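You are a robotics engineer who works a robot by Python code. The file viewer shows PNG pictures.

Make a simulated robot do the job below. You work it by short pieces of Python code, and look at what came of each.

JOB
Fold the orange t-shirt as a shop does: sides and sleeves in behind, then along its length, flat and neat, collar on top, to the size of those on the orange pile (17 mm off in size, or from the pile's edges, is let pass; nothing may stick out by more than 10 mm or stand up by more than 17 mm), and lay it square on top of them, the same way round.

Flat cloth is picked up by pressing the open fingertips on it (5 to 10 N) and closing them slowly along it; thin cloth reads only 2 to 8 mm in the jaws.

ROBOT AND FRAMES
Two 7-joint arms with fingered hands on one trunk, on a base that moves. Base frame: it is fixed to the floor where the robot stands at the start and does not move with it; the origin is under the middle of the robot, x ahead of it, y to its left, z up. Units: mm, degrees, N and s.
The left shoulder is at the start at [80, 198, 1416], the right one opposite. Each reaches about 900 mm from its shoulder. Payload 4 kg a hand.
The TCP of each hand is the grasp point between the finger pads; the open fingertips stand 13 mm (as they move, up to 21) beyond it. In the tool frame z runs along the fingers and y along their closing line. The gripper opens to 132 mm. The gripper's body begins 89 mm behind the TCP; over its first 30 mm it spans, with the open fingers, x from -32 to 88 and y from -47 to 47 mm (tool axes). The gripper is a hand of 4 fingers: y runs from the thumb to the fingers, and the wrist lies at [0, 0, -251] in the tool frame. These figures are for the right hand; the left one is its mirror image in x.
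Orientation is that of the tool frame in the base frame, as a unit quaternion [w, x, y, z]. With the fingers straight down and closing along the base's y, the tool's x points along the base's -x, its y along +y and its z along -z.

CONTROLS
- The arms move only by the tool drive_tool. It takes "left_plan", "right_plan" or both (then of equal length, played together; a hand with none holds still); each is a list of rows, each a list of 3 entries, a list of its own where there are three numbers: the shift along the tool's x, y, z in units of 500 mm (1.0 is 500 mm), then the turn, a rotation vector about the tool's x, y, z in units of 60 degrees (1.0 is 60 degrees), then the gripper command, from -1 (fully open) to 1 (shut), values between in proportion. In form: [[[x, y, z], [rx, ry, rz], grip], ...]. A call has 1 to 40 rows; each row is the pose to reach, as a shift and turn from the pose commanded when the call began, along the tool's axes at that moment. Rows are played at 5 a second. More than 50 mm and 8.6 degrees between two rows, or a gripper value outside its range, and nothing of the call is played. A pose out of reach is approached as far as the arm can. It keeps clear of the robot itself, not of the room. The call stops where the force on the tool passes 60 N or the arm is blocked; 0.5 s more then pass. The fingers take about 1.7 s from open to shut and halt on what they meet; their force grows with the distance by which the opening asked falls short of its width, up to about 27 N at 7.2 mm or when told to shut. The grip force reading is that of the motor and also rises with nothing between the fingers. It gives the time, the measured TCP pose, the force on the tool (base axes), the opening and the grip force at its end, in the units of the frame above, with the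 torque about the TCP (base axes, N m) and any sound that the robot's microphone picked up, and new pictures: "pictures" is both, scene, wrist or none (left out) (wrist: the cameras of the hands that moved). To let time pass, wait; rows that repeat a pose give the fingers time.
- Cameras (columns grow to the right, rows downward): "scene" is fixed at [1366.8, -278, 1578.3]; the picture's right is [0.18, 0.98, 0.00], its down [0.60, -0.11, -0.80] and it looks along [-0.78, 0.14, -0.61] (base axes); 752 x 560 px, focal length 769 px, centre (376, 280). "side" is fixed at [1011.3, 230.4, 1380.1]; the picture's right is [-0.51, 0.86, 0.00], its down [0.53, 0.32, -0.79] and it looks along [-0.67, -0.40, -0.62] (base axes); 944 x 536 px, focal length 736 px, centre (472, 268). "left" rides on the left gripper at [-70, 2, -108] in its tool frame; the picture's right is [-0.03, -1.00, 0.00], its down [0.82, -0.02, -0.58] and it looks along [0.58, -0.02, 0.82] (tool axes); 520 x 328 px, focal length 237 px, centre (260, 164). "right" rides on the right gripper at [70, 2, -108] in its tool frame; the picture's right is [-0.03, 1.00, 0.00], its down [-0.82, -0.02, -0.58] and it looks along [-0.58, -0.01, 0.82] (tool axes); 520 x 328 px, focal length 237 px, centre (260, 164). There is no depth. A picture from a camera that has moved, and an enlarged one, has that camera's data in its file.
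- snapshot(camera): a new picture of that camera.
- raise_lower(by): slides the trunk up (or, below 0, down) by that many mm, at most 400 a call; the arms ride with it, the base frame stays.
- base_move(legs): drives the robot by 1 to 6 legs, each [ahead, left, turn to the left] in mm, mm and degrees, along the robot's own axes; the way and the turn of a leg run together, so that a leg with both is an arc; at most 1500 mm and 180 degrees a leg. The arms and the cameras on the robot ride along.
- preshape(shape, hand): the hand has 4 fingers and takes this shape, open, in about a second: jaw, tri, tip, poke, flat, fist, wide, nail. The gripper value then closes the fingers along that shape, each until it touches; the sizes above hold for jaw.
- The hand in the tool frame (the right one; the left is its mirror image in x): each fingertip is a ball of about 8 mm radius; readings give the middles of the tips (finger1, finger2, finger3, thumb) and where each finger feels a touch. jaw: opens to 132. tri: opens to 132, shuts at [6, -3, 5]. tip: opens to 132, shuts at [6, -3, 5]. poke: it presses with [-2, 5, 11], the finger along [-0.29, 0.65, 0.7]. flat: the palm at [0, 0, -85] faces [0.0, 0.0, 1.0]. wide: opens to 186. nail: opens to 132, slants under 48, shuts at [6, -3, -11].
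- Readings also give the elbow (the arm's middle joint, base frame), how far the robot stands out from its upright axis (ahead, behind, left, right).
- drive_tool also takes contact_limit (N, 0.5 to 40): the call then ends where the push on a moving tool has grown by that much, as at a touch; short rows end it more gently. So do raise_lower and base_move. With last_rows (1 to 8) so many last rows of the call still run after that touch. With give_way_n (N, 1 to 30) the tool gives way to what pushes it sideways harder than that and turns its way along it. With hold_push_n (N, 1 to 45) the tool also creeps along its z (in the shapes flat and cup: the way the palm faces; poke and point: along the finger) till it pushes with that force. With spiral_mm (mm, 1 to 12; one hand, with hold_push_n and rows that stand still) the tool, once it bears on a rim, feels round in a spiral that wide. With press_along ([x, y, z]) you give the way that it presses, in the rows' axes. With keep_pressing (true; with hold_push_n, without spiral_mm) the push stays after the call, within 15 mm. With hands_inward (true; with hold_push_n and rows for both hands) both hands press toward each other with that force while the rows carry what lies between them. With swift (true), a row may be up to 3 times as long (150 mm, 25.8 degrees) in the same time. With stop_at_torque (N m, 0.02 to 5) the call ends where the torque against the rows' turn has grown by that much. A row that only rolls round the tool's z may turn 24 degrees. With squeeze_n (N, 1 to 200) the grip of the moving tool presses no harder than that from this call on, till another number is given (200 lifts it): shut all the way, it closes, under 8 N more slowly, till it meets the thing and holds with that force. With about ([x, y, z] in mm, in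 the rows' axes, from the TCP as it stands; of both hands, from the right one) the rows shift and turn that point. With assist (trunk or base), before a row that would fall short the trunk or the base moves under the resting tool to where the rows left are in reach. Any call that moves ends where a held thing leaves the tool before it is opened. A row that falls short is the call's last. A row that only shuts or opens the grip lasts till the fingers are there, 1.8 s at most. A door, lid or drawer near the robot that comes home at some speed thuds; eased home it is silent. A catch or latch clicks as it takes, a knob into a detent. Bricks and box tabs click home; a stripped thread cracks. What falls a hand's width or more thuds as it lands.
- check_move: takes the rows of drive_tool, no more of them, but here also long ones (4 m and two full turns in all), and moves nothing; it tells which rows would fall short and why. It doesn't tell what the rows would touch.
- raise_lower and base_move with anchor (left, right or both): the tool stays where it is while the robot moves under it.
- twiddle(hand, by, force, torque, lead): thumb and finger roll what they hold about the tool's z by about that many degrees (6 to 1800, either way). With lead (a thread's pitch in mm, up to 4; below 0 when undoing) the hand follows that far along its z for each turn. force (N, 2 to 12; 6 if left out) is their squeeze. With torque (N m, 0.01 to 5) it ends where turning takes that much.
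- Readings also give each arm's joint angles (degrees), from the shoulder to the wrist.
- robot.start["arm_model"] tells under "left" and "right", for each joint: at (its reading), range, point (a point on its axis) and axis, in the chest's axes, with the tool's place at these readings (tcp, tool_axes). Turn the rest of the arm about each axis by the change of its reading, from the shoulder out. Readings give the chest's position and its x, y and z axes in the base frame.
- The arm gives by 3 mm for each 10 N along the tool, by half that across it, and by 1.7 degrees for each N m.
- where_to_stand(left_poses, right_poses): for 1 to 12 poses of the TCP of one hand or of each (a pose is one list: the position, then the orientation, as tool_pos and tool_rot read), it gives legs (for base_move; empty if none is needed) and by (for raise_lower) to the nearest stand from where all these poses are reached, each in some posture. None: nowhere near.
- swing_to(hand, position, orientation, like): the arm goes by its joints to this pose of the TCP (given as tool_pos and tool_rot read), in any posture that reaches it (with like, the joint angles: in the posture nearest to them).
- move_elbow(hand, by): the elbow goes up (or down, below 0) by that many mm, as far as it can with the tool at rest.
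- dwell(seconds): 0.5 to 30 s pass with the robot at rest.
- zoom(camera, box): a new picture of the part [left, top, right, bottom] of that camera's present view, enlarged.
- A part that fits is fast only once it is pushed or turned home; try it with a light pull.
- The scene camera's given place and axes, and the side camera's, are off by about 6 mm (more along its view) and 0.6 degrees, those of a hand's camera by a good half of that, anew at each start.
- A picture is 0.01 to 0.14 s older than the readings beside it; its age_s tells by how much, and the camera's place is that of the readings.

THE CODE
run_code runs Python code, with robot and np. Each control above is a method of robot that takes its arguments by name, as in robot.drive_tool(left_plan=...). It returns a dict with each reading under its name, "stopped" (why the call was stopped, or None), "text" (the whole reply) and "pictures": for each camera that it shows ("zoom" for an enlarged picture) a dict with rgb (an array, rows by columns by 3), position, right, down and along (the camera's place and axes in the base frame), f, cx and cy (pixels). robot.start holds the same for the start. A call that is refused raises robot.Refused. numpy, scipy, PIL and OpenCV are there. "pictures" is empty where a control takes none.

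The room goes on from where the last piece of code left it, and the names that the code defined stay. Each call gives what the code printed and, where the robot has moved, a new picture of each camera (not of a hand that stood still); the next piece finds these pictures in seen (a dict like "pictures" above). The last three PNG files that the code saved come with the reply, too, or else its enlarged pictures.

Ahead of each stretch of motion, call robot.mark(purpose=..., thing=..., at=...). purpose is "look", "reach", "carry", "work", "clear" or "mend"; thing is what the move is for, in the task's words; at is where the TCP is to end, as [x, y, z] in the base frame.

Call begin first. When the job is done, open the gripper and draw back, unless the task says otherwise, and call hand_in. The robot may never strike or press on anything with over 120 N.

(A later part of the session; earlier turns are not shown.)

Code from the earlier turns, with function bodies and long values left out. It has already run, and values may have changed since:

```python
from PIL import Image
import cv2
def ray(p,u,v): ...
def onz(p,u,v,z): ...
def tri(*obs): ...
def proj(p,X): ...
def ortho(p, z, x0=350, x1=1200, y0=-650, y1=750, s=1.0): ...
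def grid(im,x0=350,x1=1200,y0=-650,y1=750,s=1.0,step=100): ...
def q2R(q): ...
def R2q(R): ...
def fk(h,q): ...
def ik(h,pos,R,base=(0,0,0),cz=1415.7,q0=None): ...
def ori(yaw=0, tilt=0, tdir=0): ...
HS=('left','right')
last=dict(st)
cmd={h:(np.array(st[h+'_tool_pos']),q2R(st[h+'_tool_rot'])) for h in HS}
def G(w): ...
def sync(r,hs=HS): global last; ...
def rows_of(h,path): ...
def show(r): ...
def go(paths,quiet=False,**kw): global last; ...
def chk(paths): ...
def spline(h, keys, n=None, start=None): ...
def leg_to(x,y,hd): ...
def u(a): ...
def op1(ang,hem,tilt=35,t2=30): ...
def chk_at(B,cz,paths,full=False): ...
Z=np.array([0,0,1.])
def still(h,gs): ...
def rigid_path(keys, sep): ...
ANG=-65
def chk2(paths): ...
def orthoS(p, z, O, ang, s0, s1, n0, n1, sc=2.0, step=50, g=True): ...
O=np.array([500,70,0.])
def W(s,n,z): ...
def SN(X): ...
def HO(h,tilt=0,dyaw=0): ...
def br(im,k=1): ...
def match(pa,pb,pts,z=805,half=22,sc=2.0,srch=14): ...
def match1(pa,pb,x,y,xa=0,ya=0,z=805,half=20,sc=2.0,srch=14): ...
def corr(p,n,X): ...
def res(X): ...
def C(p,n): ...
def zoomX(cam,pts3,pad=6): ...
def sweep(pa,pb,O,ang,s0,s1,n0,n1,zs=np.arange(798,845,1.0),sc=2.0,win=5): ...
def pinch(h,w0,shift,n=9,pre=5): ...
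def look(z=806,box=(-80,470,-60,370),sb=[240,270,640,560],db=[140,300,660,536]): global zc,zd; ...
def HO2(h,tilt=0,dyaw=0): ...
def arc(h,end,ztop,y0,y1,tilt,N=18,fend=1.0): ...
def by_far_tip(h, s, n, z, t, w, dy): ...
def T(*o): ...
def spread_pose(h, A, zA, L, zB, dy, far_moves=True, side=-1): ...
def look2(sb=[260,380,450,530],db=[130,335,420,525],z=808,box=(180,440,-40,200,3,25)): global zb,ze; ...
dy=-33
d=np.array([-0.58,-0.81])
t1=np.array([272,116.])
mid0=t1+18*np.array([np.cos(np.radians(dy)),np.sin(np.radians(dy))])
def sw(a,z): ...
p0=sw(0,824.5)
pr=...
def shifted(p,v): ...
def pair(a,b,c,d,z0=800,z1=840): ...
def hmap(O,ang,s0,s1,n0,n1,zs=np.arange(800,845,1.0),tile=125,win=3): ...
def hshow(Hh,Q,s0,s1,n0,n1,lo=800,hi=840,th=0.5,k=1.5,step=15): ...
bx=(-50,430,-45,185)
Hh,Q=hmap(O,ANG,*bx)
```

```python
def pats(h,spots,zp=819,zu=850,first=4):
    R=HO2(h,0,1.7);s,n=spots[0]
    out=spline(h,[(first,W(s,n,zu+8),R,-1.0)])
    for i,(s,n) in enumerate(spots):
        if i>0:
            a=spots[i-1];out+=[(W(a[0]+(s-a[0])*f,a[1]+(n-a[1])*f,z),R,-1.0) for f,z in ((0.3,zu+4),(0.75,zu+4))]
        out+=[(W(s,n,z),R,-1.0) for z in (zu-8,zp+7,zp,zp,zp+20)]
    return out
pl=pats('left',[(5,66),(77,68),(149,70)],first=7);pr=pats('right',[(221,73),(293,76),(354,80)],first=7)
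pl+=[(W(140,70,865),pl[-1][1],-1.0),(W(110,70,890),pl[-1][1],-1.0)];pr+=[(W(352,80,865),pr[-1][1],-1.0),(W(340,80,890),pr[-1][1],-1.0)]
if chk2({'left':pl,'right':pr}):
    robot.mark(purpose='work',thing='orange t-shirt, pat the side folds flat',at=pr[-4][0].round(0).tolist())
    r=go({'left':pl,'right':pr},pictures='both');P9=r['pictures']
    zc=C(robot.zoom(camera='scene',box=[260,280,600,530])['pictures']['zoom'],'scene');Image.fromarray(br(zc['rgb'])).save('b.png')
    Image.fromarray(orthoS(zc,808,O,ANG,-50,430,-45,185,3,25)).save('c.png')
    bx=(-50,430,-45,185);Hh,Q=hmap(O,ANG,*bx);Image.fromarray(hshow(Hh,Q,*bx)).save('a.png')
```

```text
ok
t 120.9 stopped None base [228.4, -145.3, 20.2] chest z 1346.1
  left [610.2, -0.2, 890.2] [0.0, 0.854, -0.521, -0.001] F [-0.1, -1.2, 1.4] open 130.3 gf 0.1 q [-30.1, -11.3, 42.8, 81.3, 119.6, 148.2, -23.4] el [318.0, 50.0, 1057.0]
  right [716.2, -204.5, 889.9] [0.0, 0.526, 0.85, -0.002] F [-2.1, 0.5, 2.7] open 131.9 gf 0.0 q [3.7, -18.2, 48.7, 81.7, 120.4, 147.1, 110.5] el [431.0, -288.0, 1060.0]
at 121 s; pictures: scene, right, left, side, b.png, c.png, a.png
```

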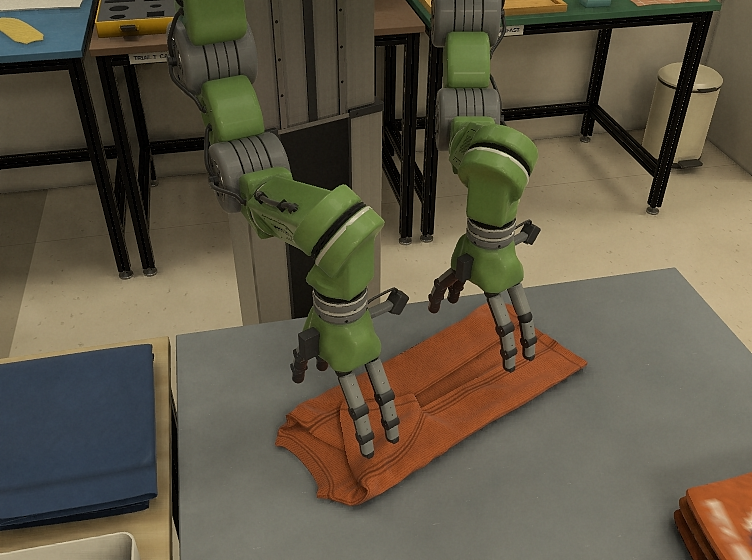

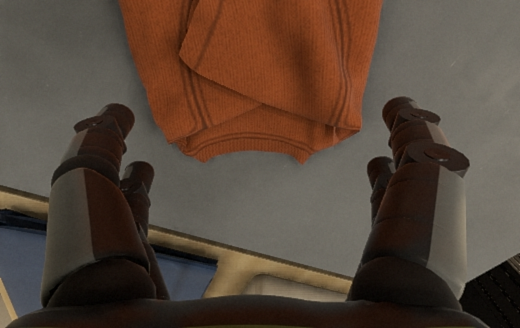

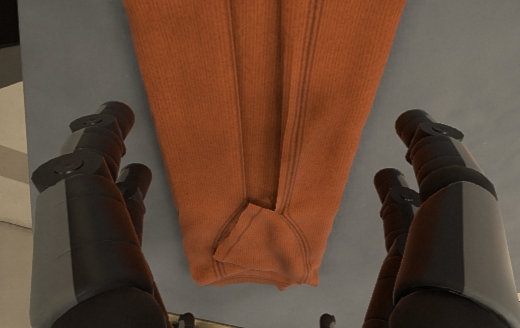

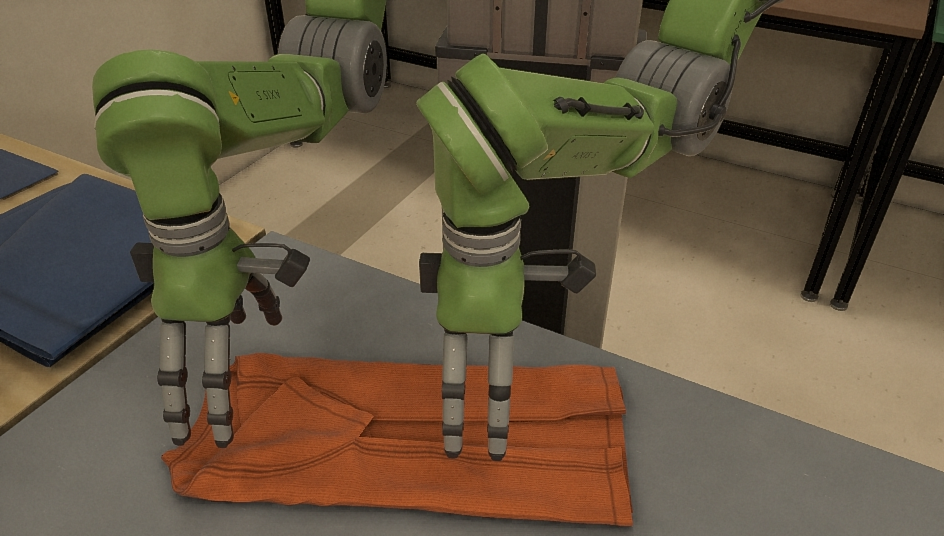

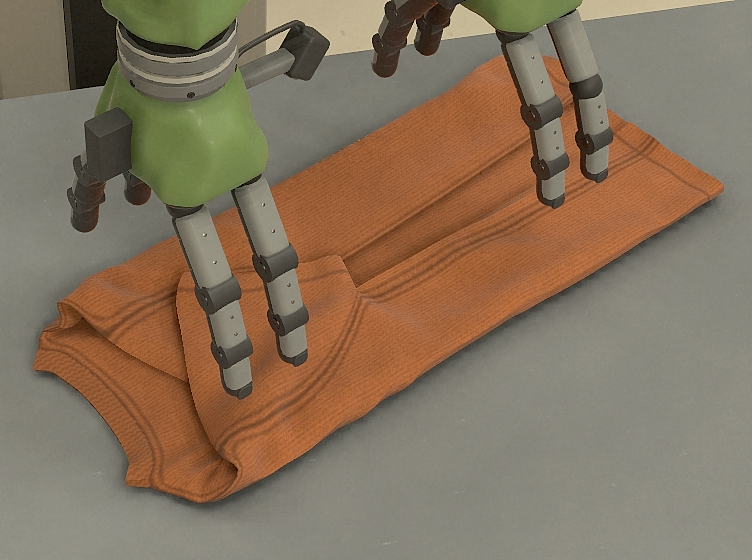

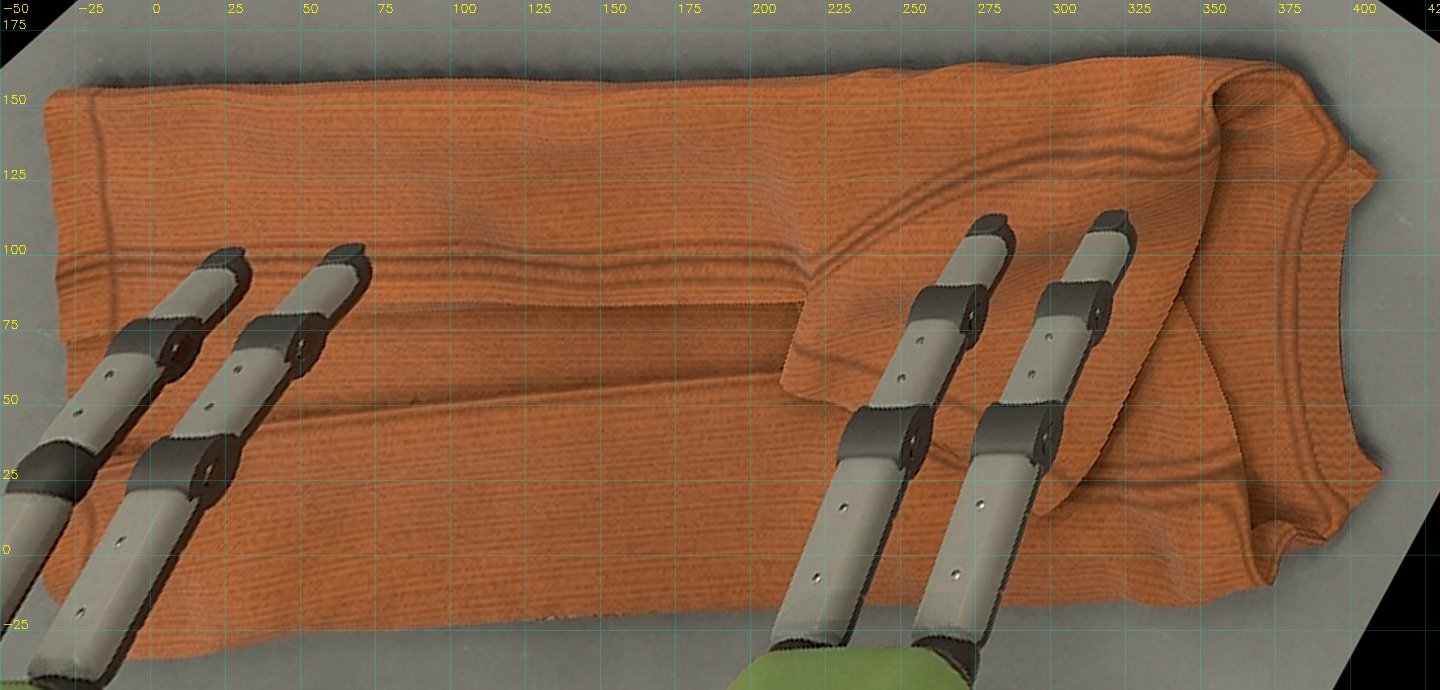

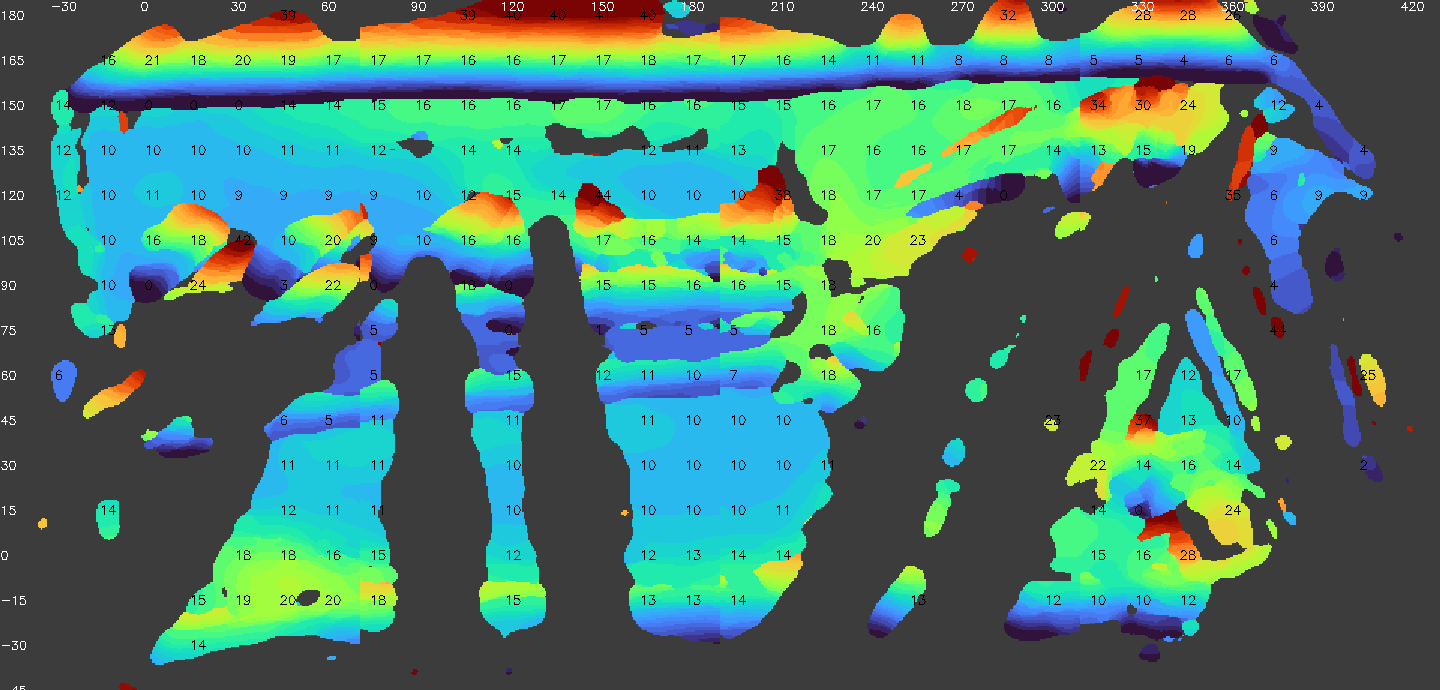

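```python
def down_to(h,s,n,z=821,k=5):
    R=HO2(h,0,1.7);return spline(h,[(k-2,W(s,n,852),R,-1.0),(k,W(s,n,z),R,-1.0)])
robot.mark(purpose='work',thing='orange t-shirt, crease the shoulder corners',at=W(359,86,817).round(0).tolist())
r=go({'left':down_to('left',45,55),'right':down_to('right',359,86)},pictures='none',quiet=True)
r=go({h:still(h,[-1.0]*9) for h in HS},hold_push_n=10,pictures='wrist')
za=robot.zoom(camera='right',box=[320,60,480,200])['pictures']['zoom']
def hop(h,s,n,z):
    R=HO2(h,0,1.7);a=SN(cmd[h][0]);return [(W(a[0],a[1],838),R,-1.0),(W((a[0]+s)/2,(a[1]+n)/2,852),R,-1.0),(W(s,n,z),R,-1.0)]
r=go({'left':hop('left',30,60,870),'right':hop('right',355,72,862)},pictures='none',quiet=True)
zb=C(robot.zoom(camera='scene',box=[260,390,410,520])['pictures']['zoom'],'scene');ze=C(robot.zoom(camera='side',box=[130,335,400,525])['pictures']['zoom'],'side')
Image.fromarray(br(za['rgb'],2)).save('a.png');Image.fromarray(br(zb['rgb'])).save('b.png');Image.fromarray(br(ze['rgb'])).save('c.png')
```

```text
t 124.7 stopped None base [228.4, -145.3, 20.2] chest z 1346.2
  left [569.8, 52.2, 815.5] [-0.002, 0.854, -0.521, 0.003] F [-0.7, -1.9, 8.0] open 131.8 gf 0.0 q [-22.3, -16.4, 30.7, 89.0, 133.4, 129.3, -17.3] el [263.0, 63.0, 1031.0]
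  right [729.5, -218.3, 815.5] [-0.004, 0.526, 0.85, -0.004] F [-2.1, -0.2, 10.1] open 131.8 gf 0.1 q [6.5, -10.4, 32.5, 79.9, 134.0, 128.5, 121.3] el [434.0, -291.0, 1039.0]
at 126 s; pictures: scene, right, left, side, a.png, b.png, c.png
```

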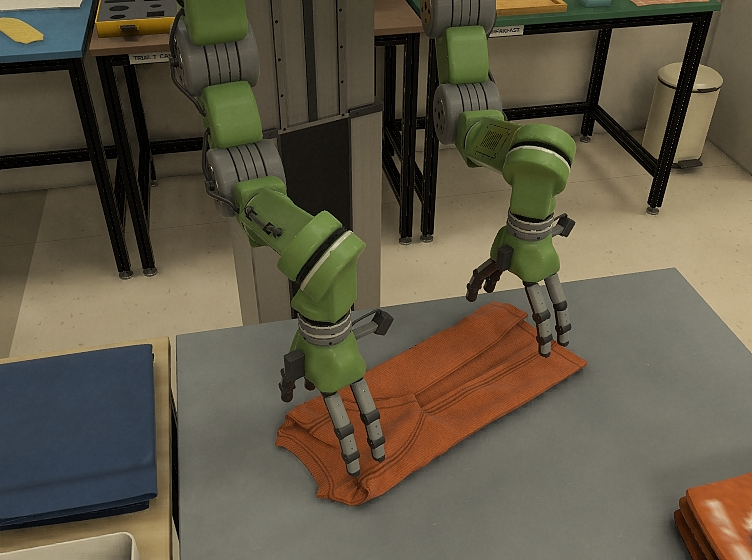

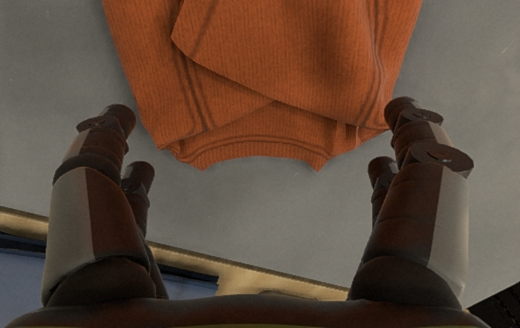

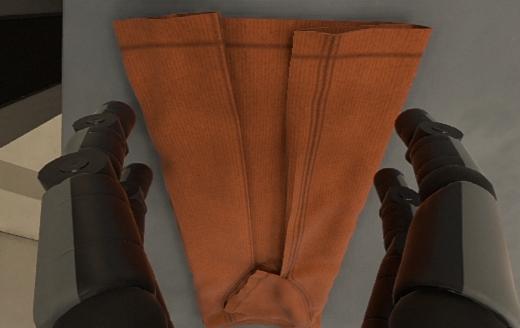

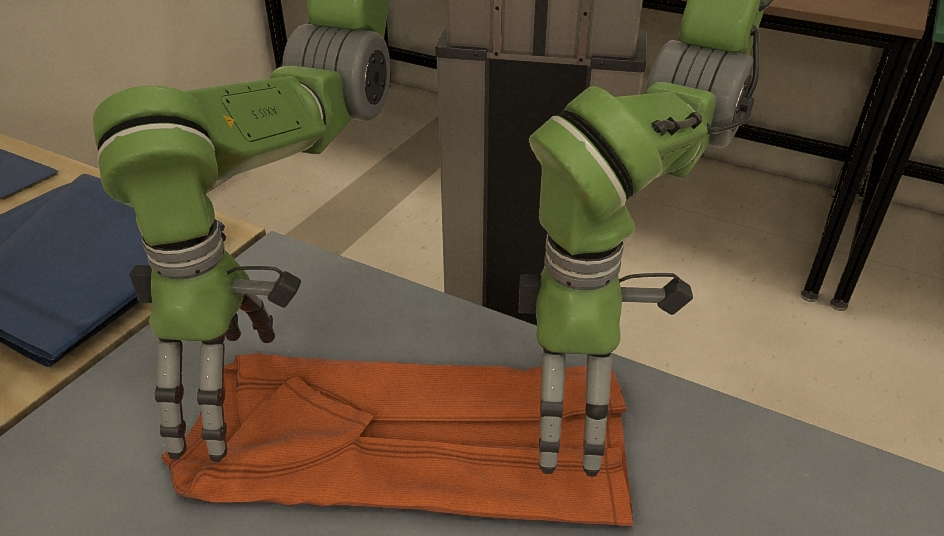

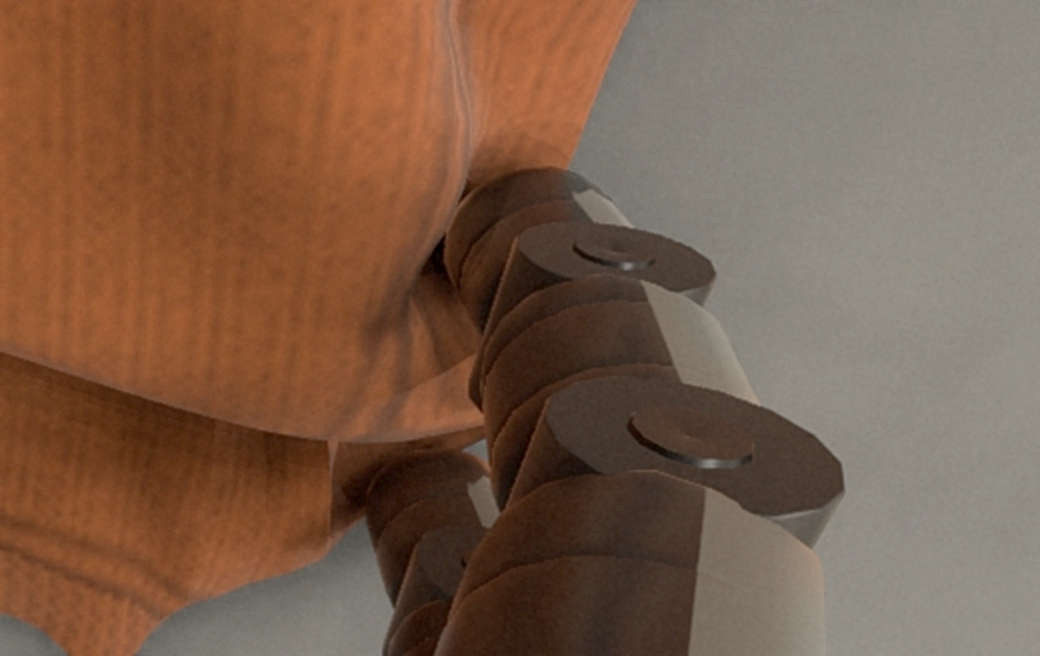

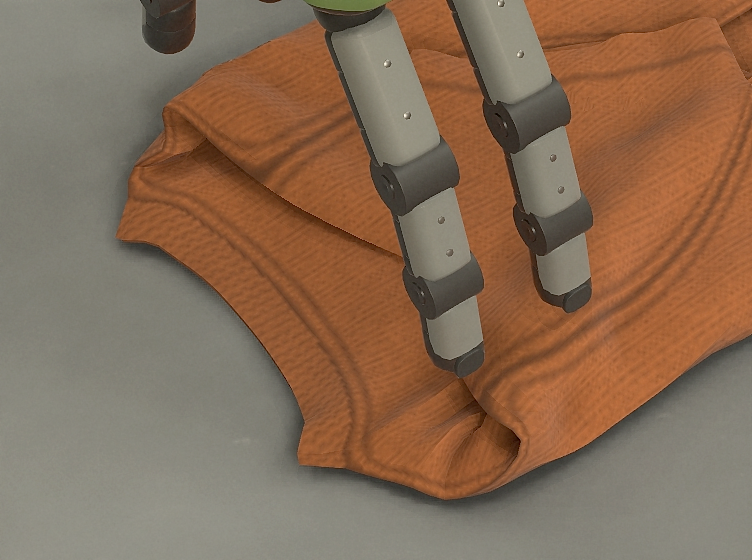

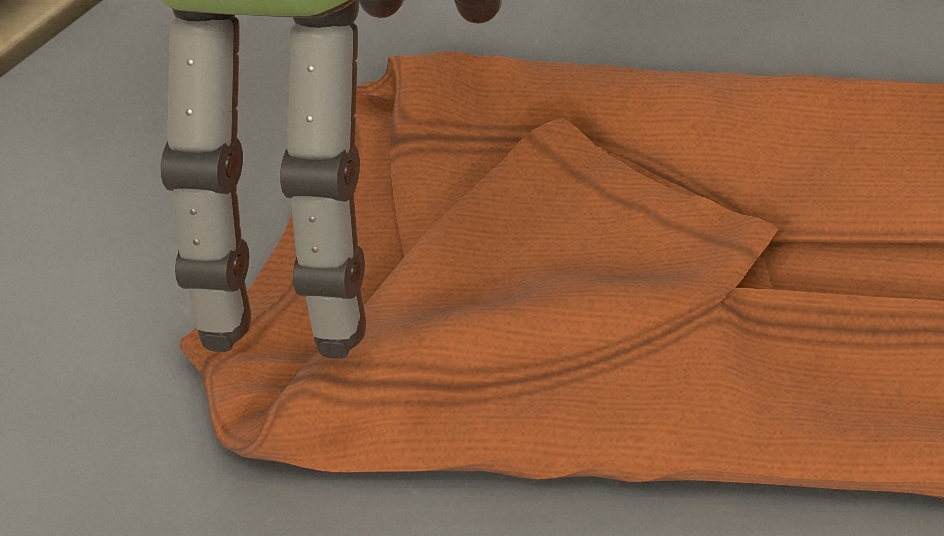

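```python
print(T((zb,521,438),(ze,268,432)),T((zb,480,392),(ze,310,372)),T((zb,445,497),(ze,222,445)),T((zb,510,470),(ze,250,455)))
print('sh1',T((zb,165,108),(ze,390,58)),T((zb,168,160),(ze,368,95)))
bx=(290,420,-30,180);Hh,Q=hmap(O,ANG,*bx,win=2);Image.fromarray(hshow(Hh,Q,*bx,k=2.5,step=10)).save('a.png')
za=C(robot.zoom(camera='right',box=[130,60,410,190])['pictures']['zoom'],'right');Image.fromarray(br(za['rgb'],2)).save('b.png')
```

```text
([358.3, 162.8, 818.2], [0.3, 0.3]) ([356.1, 137.9, 813.1], [1.5, 1.5]) ([379.9, 157.4, 801.4], [0.9, 0.9]) ([364.2, 166.5, 811.5], [0.9, 0.9])
sh1 ([377.9, -0.2, 819.6], [0.1, 0.1]) ([384.1, 11.2, 810.6], [0.2, 0.2])
at 126 s; pictures: a.png, b.png
```

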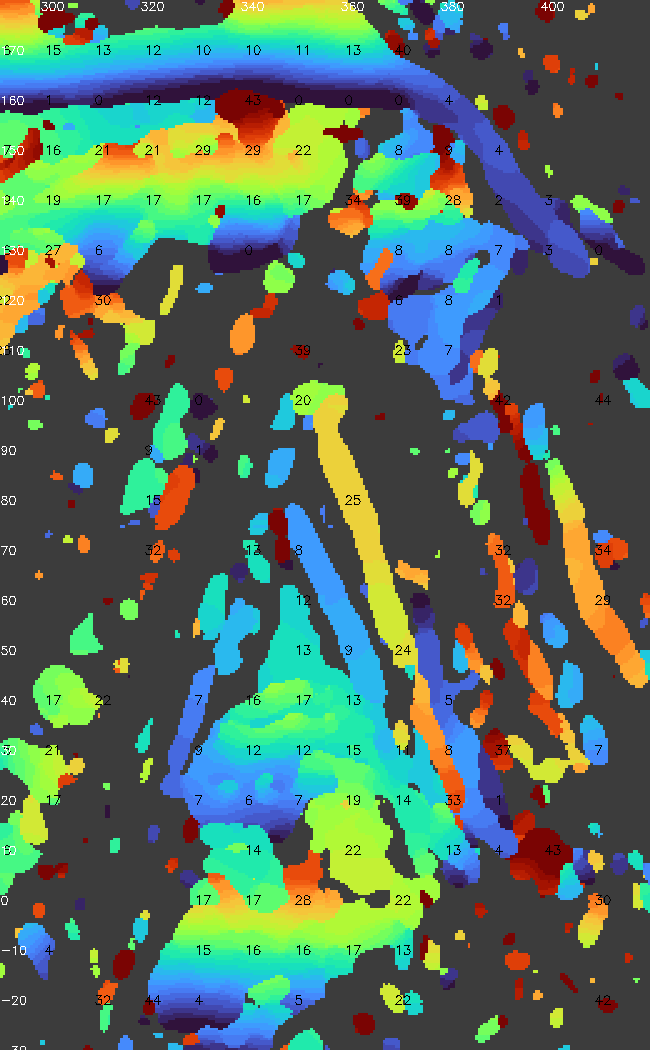

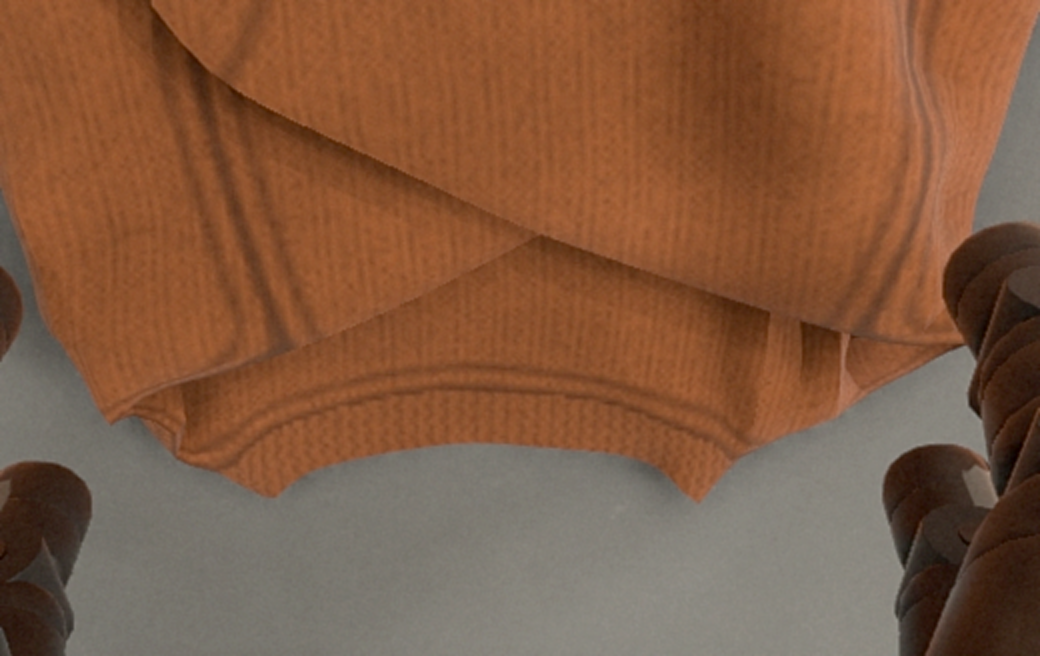

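```python
Rq=HO2('right',0,1.7)
robot.mark(purpose='work',thing='orange t-shirt, press the shoulder corners flat',at=W(340,81,817).round(0).tolist())
r=go({'right':[(W(s,n,z),Rq,-1.0) for s,n,z in ((340,77,854),(332,80,840),(335,80.5,831),(339,81,823),(340,81,819))]},pictures='none',quiet=True)
r=go({'right':still('right',[-1.0]*6)},hold_push_n=10,pictures='none')
r=go({'right':[(W(s,n,z),Rq,-1.0) for s,n,z in ((340,81,835),(335,78,865),(310,70,890))]},pictures='none',quiet=True)
look2(sb=[260,380,450,530],db=[130,335,420,525])
```

```text
t 129.3 stopped None base [228.4, -145.3, 20.2] chest z 1346.2
  left [566.7, 68.5, 866.5] [0.002, 0.85, -0.527, -0.004] F [-0.4, 1.2, 1.4] open 130.9 gf 0.1 q [-19.7, -20.4, 41.7, 89.1, 122.9, 143.9, -31.1] el [270.0, 65.0, 1046.0]
  right [717.4, -203.2, 817.2] [0.001, 0.528, 0.849, 0.001] F [-1.0, 0.0, 11.3] open 131.6 gf 0.1 q [3.7, -12.1, 31.8, 83.2, 133.8, 128.7, 124.0] el [423.0, -291.0, 1036.0]
at 131 s; pictures: scene, right, side, b.png, c.png, a.png
```

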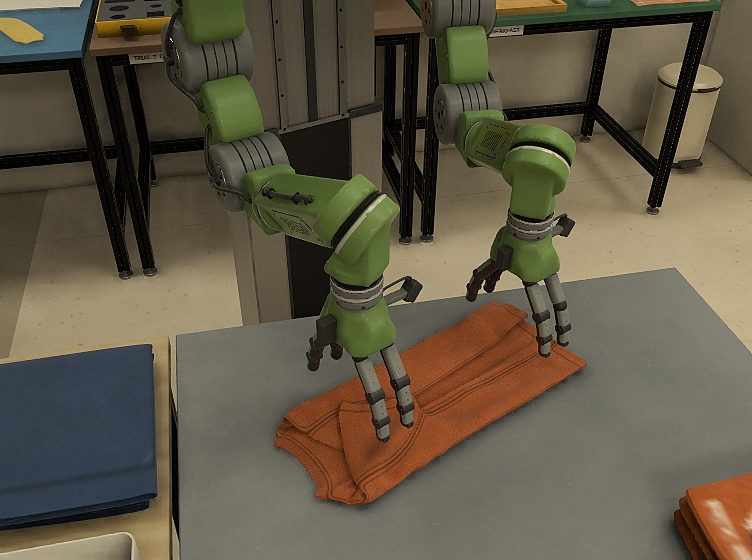

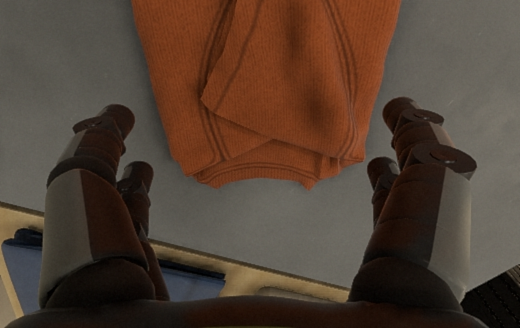

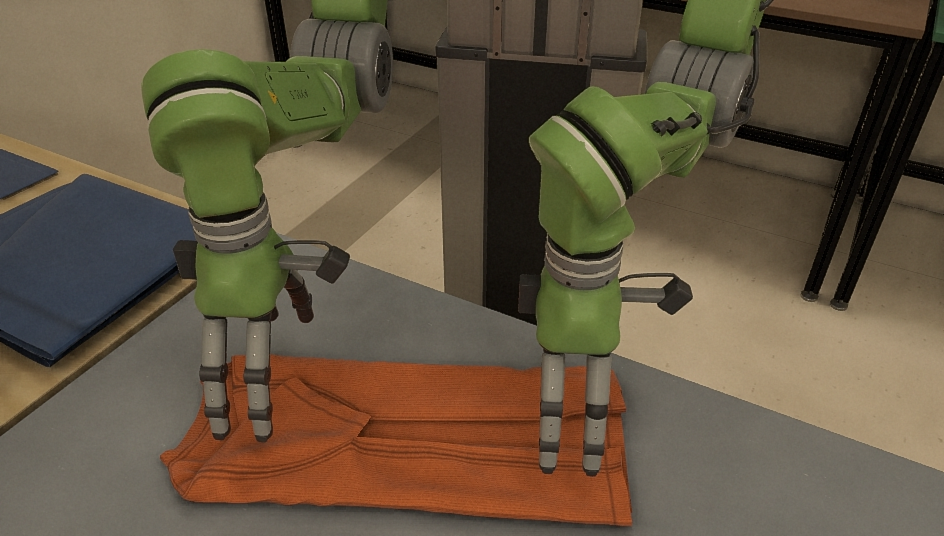

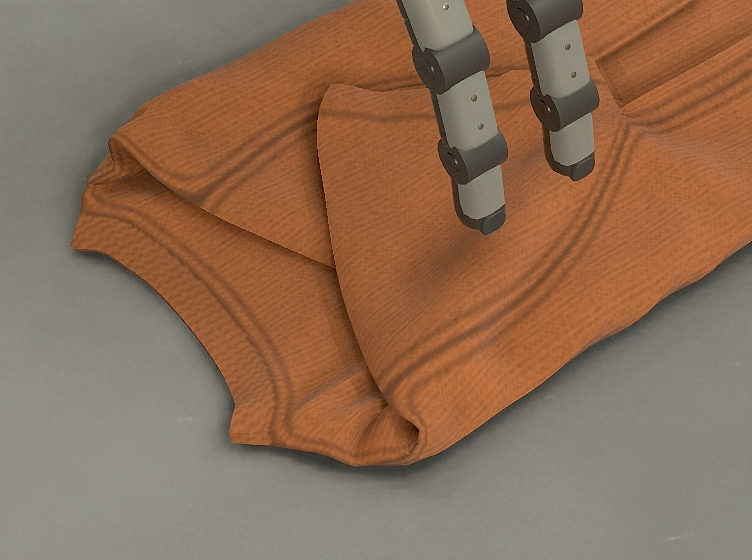

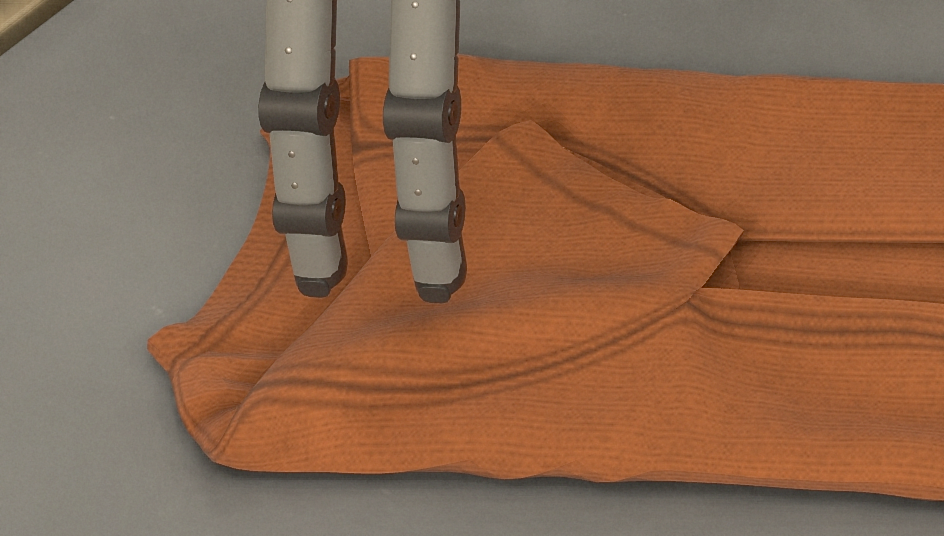

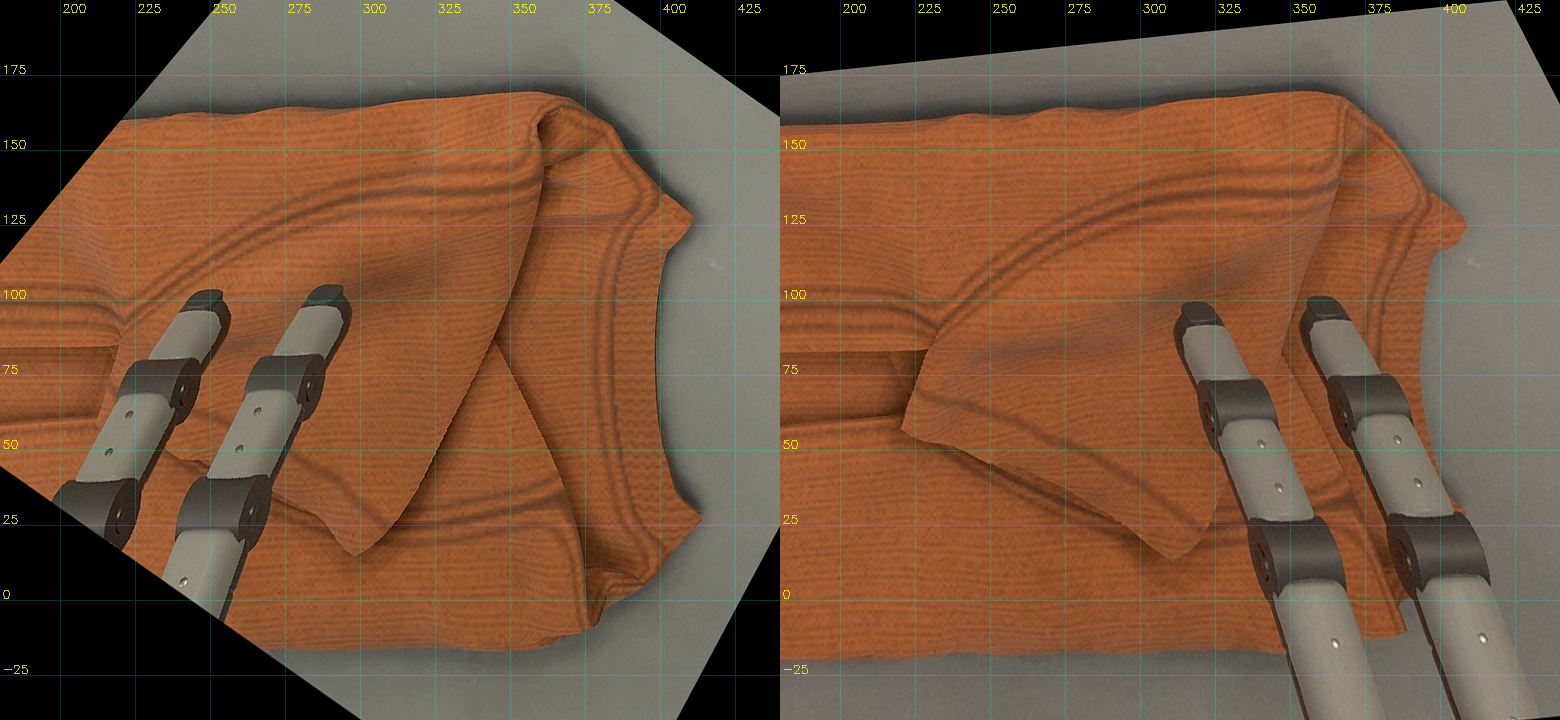

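```python
A3=ANG+1.5
def H3(tilt=0,dy=0): return ori(A3+90+dy,tilt,A3+180)   # closing along the strip; tilt>0: wrist toward the hem end
def n_mid(s): return 63+0.034*s
def op3test(t_end=-15):
    out={}
    for h,dn in (('left',66),('right',-66)):
        out[h]=[(W(60,n_mid(0)+dn*1.5,880),ori(A3+90+(0 if h=='left' else -75))),(W(-10,n_mid(0)+dn,860),H3()),(W(-10,n_mid(0)+dn,815),H3()),(W(40,n_mid(40)+dn,910),H3()),(W(175,n_mid(175)+dn,965),H3(t_end/2)),(W(300,n_mid(300)+dn,910),H3(t_end)),(W(355,n_mid(355)+dn,835),H3(t_end)),(W(410,n_mid(410)+dn,835),H3(5)),(W(195,n_mid(195)+dn,860),H3(30)),(W(195,n_mid(195)+dn,820),H3(30)),(W(260,n_mid(260)+dn,1000),H3(10))]
    return out
for B in ((290,170,-45),(300,150,-40),(270,180,-50)):
    for cz in (1346,1300): r=chk_at(B,cz,op3test())
```

```text
(290, 170, -45) 1346 {'left hand would fall short': 'row 7, 8 (row 7: the arm is stretched; short by 14.0 mm and 0.0 degrees; another posture of the arm reaches the last pose; with assist the robot looks for a place from which the rows are in reach)'}
(290, 170, -45) 1300 {'left hand would fall short': 'row 5 (row 5: joint 3, 6 at its end (1 is at the shoulder); short by 60.0 mm and 4.0 degrees; another posture of the arm reaches the last pose; with assist the robot looks for a place from which the rows are in reach)'}
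(300, 150, -40) 1346 {'left hand would fall short': 'row 7 (row 7: the arm is stretched; short by 10.0 mm and 0.0 degrees; another posture of the arm reaches the last pose; with assist the robot looks for a place from which the rows are in reach)'}
(300, 150, -40) 1300 {'left hand would fall short': 'row 5 (row 5: joint 3, 6 at its end (1 is at the shoulder); short by 61.0 mm and 4.0 degrees; another posture of the arm reaches the last pose; with assist the robot looks for a place from which the rows are in reach)', 'right hand would fall short': 'row 5 (row 5: joint 3, 6 at its end (1 is at the shoulder); short by 20.0 mm and 1.0 degrees; another posture of the arm reaches the last pose; with assist the robot looks for a place from which the rows are in reach)'}
(270, 180, -50) 1346 {'left hand would fall short': "row 2, 3, 7, 8 (row 2: the arm would meet the robot's body; short by 7.0 mm and 0.0 degrees; another posture of the arm reaches the last pose; with assist the robot looks for a place from which the rows are in reach)", 'right hand would fall short': 'row 7 (row 7: the arm is stretched; short by 8.0 mm and 0.0 degrees; no clear posture reaches the last pose from here; it does with the base 71.0 mm ahead and 71.0 to the left; it does with the tool turned by [-23.0, 18.0, -4.0] degrees about the base axes; with assist the robot looks for a place from which the rows are in reach'}
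(270, 180, -50) 1300 {'left hand would fall short': "row 1, 2, 3, 4, 5 (row 1: the arm would meet the robot's body; short by 23.0 mm and 3.0 degrees; another posture of the arm reaches the last pose; with assist the robot looks for a place from which the rows are in reach)"}
at 131 s; pictures: scene, side
```

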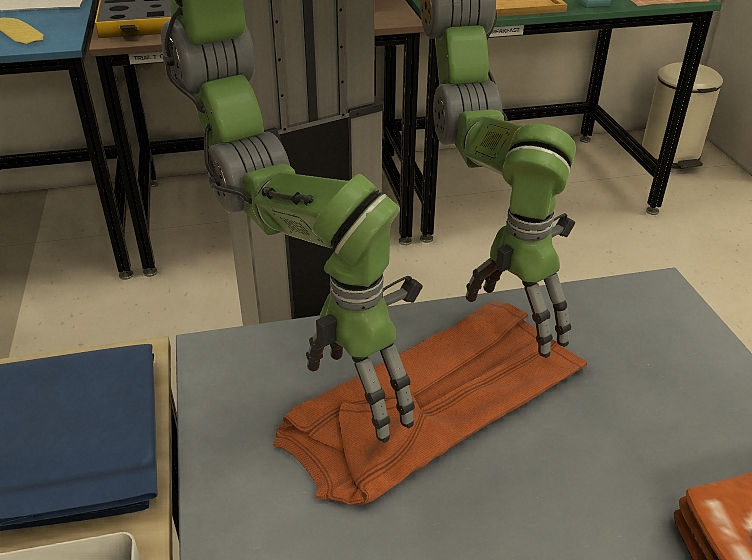

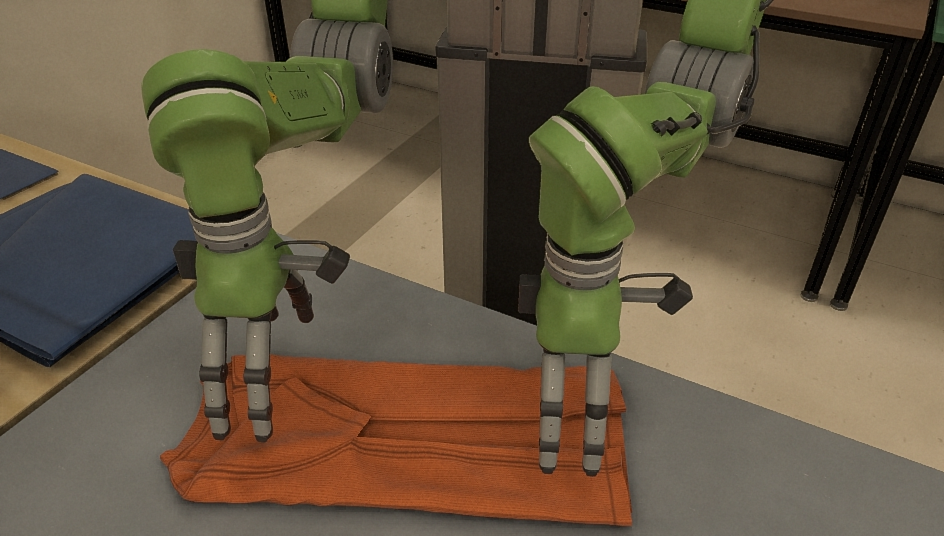

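```python
r=chk_at((305,135,-40),1346,op3test(-10))
if not any('short' in k for k in r):
    robot.mark(purpose='reach',thing='orange t-shirt, hem corners',at=W(-10,-3,816).round(0).tolist())
    r=robot.base_move(legs=[leg_to(305,135,-40)]);sync(r);show(r);print(SN(cmd['left'][0]),SN(cmd['right'][0]))
```

```text
(305, 135, -40) 1346 ok
t 137.8 stopped stopped in leg 1: the robot was blocked (the scanner: something stands in the base's way); the commanded pose is now the measured one base [297.8, 119.7, -37.0] chest z 1346.1
  left [660.6, -45.2, 866.4] [0.001, -0.495, 0.869, 0.004] F [-0.7, 0.5, -0.2] open 130.9 gf 0.1 q [-19.7, -20.5, 41.8, 89.2, 122.9, 144.0, -31.1] el [496.0, 203.0, 1046.0]
  right [518.6, -287.3, 886.7] [0.0, 0.867, 0.498, 0.0] F [-0.6, 0.4, 1.1] open 130.3 gf 0.0 q [-0.8, -19.8, 45.8, 86.9, 119.6, 148.3, 113.8] el [279.0, -112.0, 1053.0]
[172.3  96.9 866.4] [ 331.7 -134.1  886.7]
at 138 s; pictures: scene, right, left, side
```

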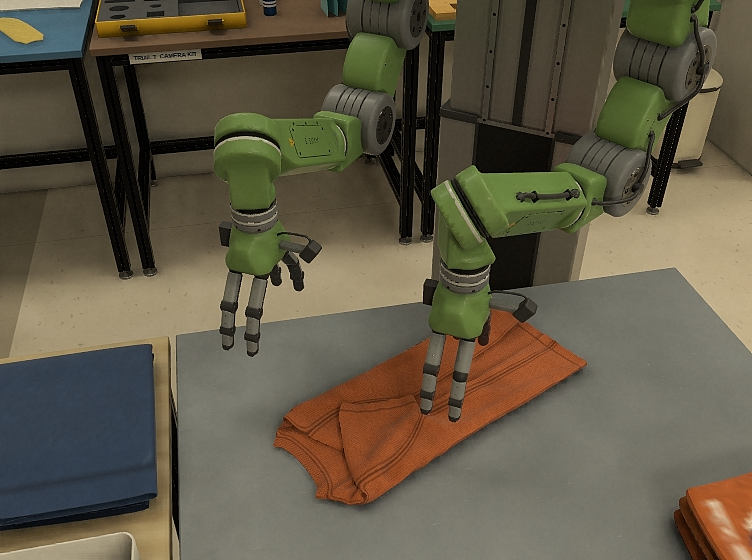

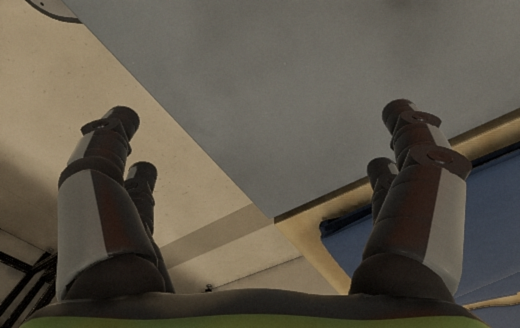

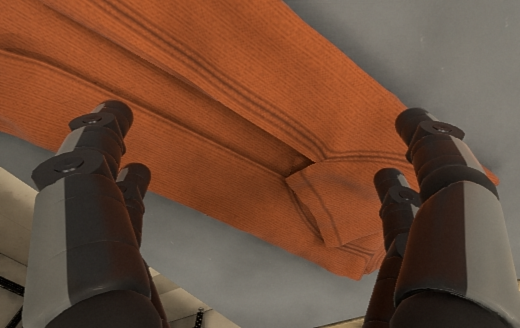

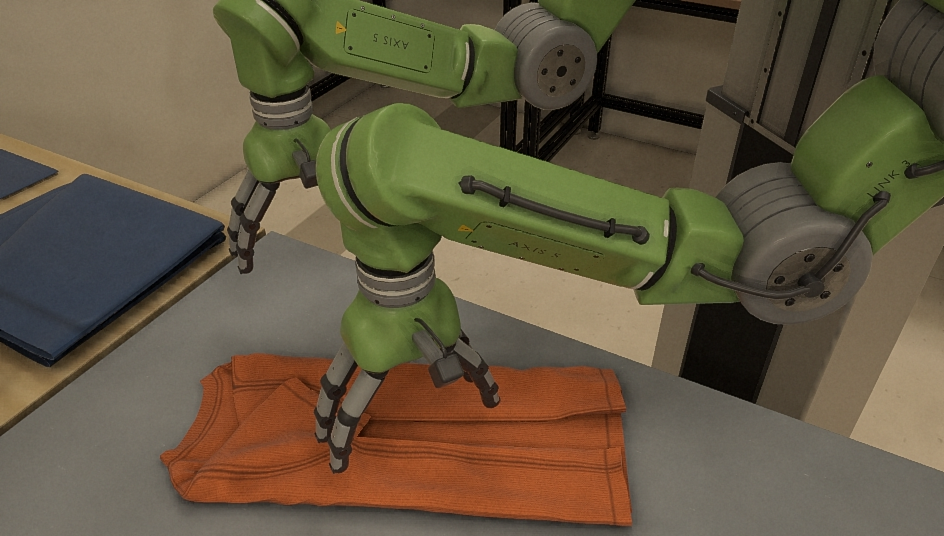

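```python
r=chk_at(last['robot x, y, heading'],1346,op3test(-10))
zc=C(robot.zoom(camera='scene',box=[260,280,600,530])['pictures']['zoom'],'scene')
zd=C(robot.zoom(camera='side',box=[480,340,660,536])['pictures']['zoom'],'side')
Image.fromarray(orthoS(zc,810,O,ANG,-50,430,-45,185,3,25)).save('a.png')
Image.fromarray(orthoS(zd,810,O,ANG,-50,100,-45,185,3,25)).save('b.png')
```

```text
[297.8, 119.7, -37.0] 1346 {'left hand would fall short': 'row 10 (row 10: joint 5 at its end (1 is at the shoulder); short by 5.0 mm and 0.0 degrees; another posture of the arm reaches the last pose; with assist the robot looks for a place from which the rows are in reach)'}
at 138 s; pictures: scene, side, a.png, b.png
```

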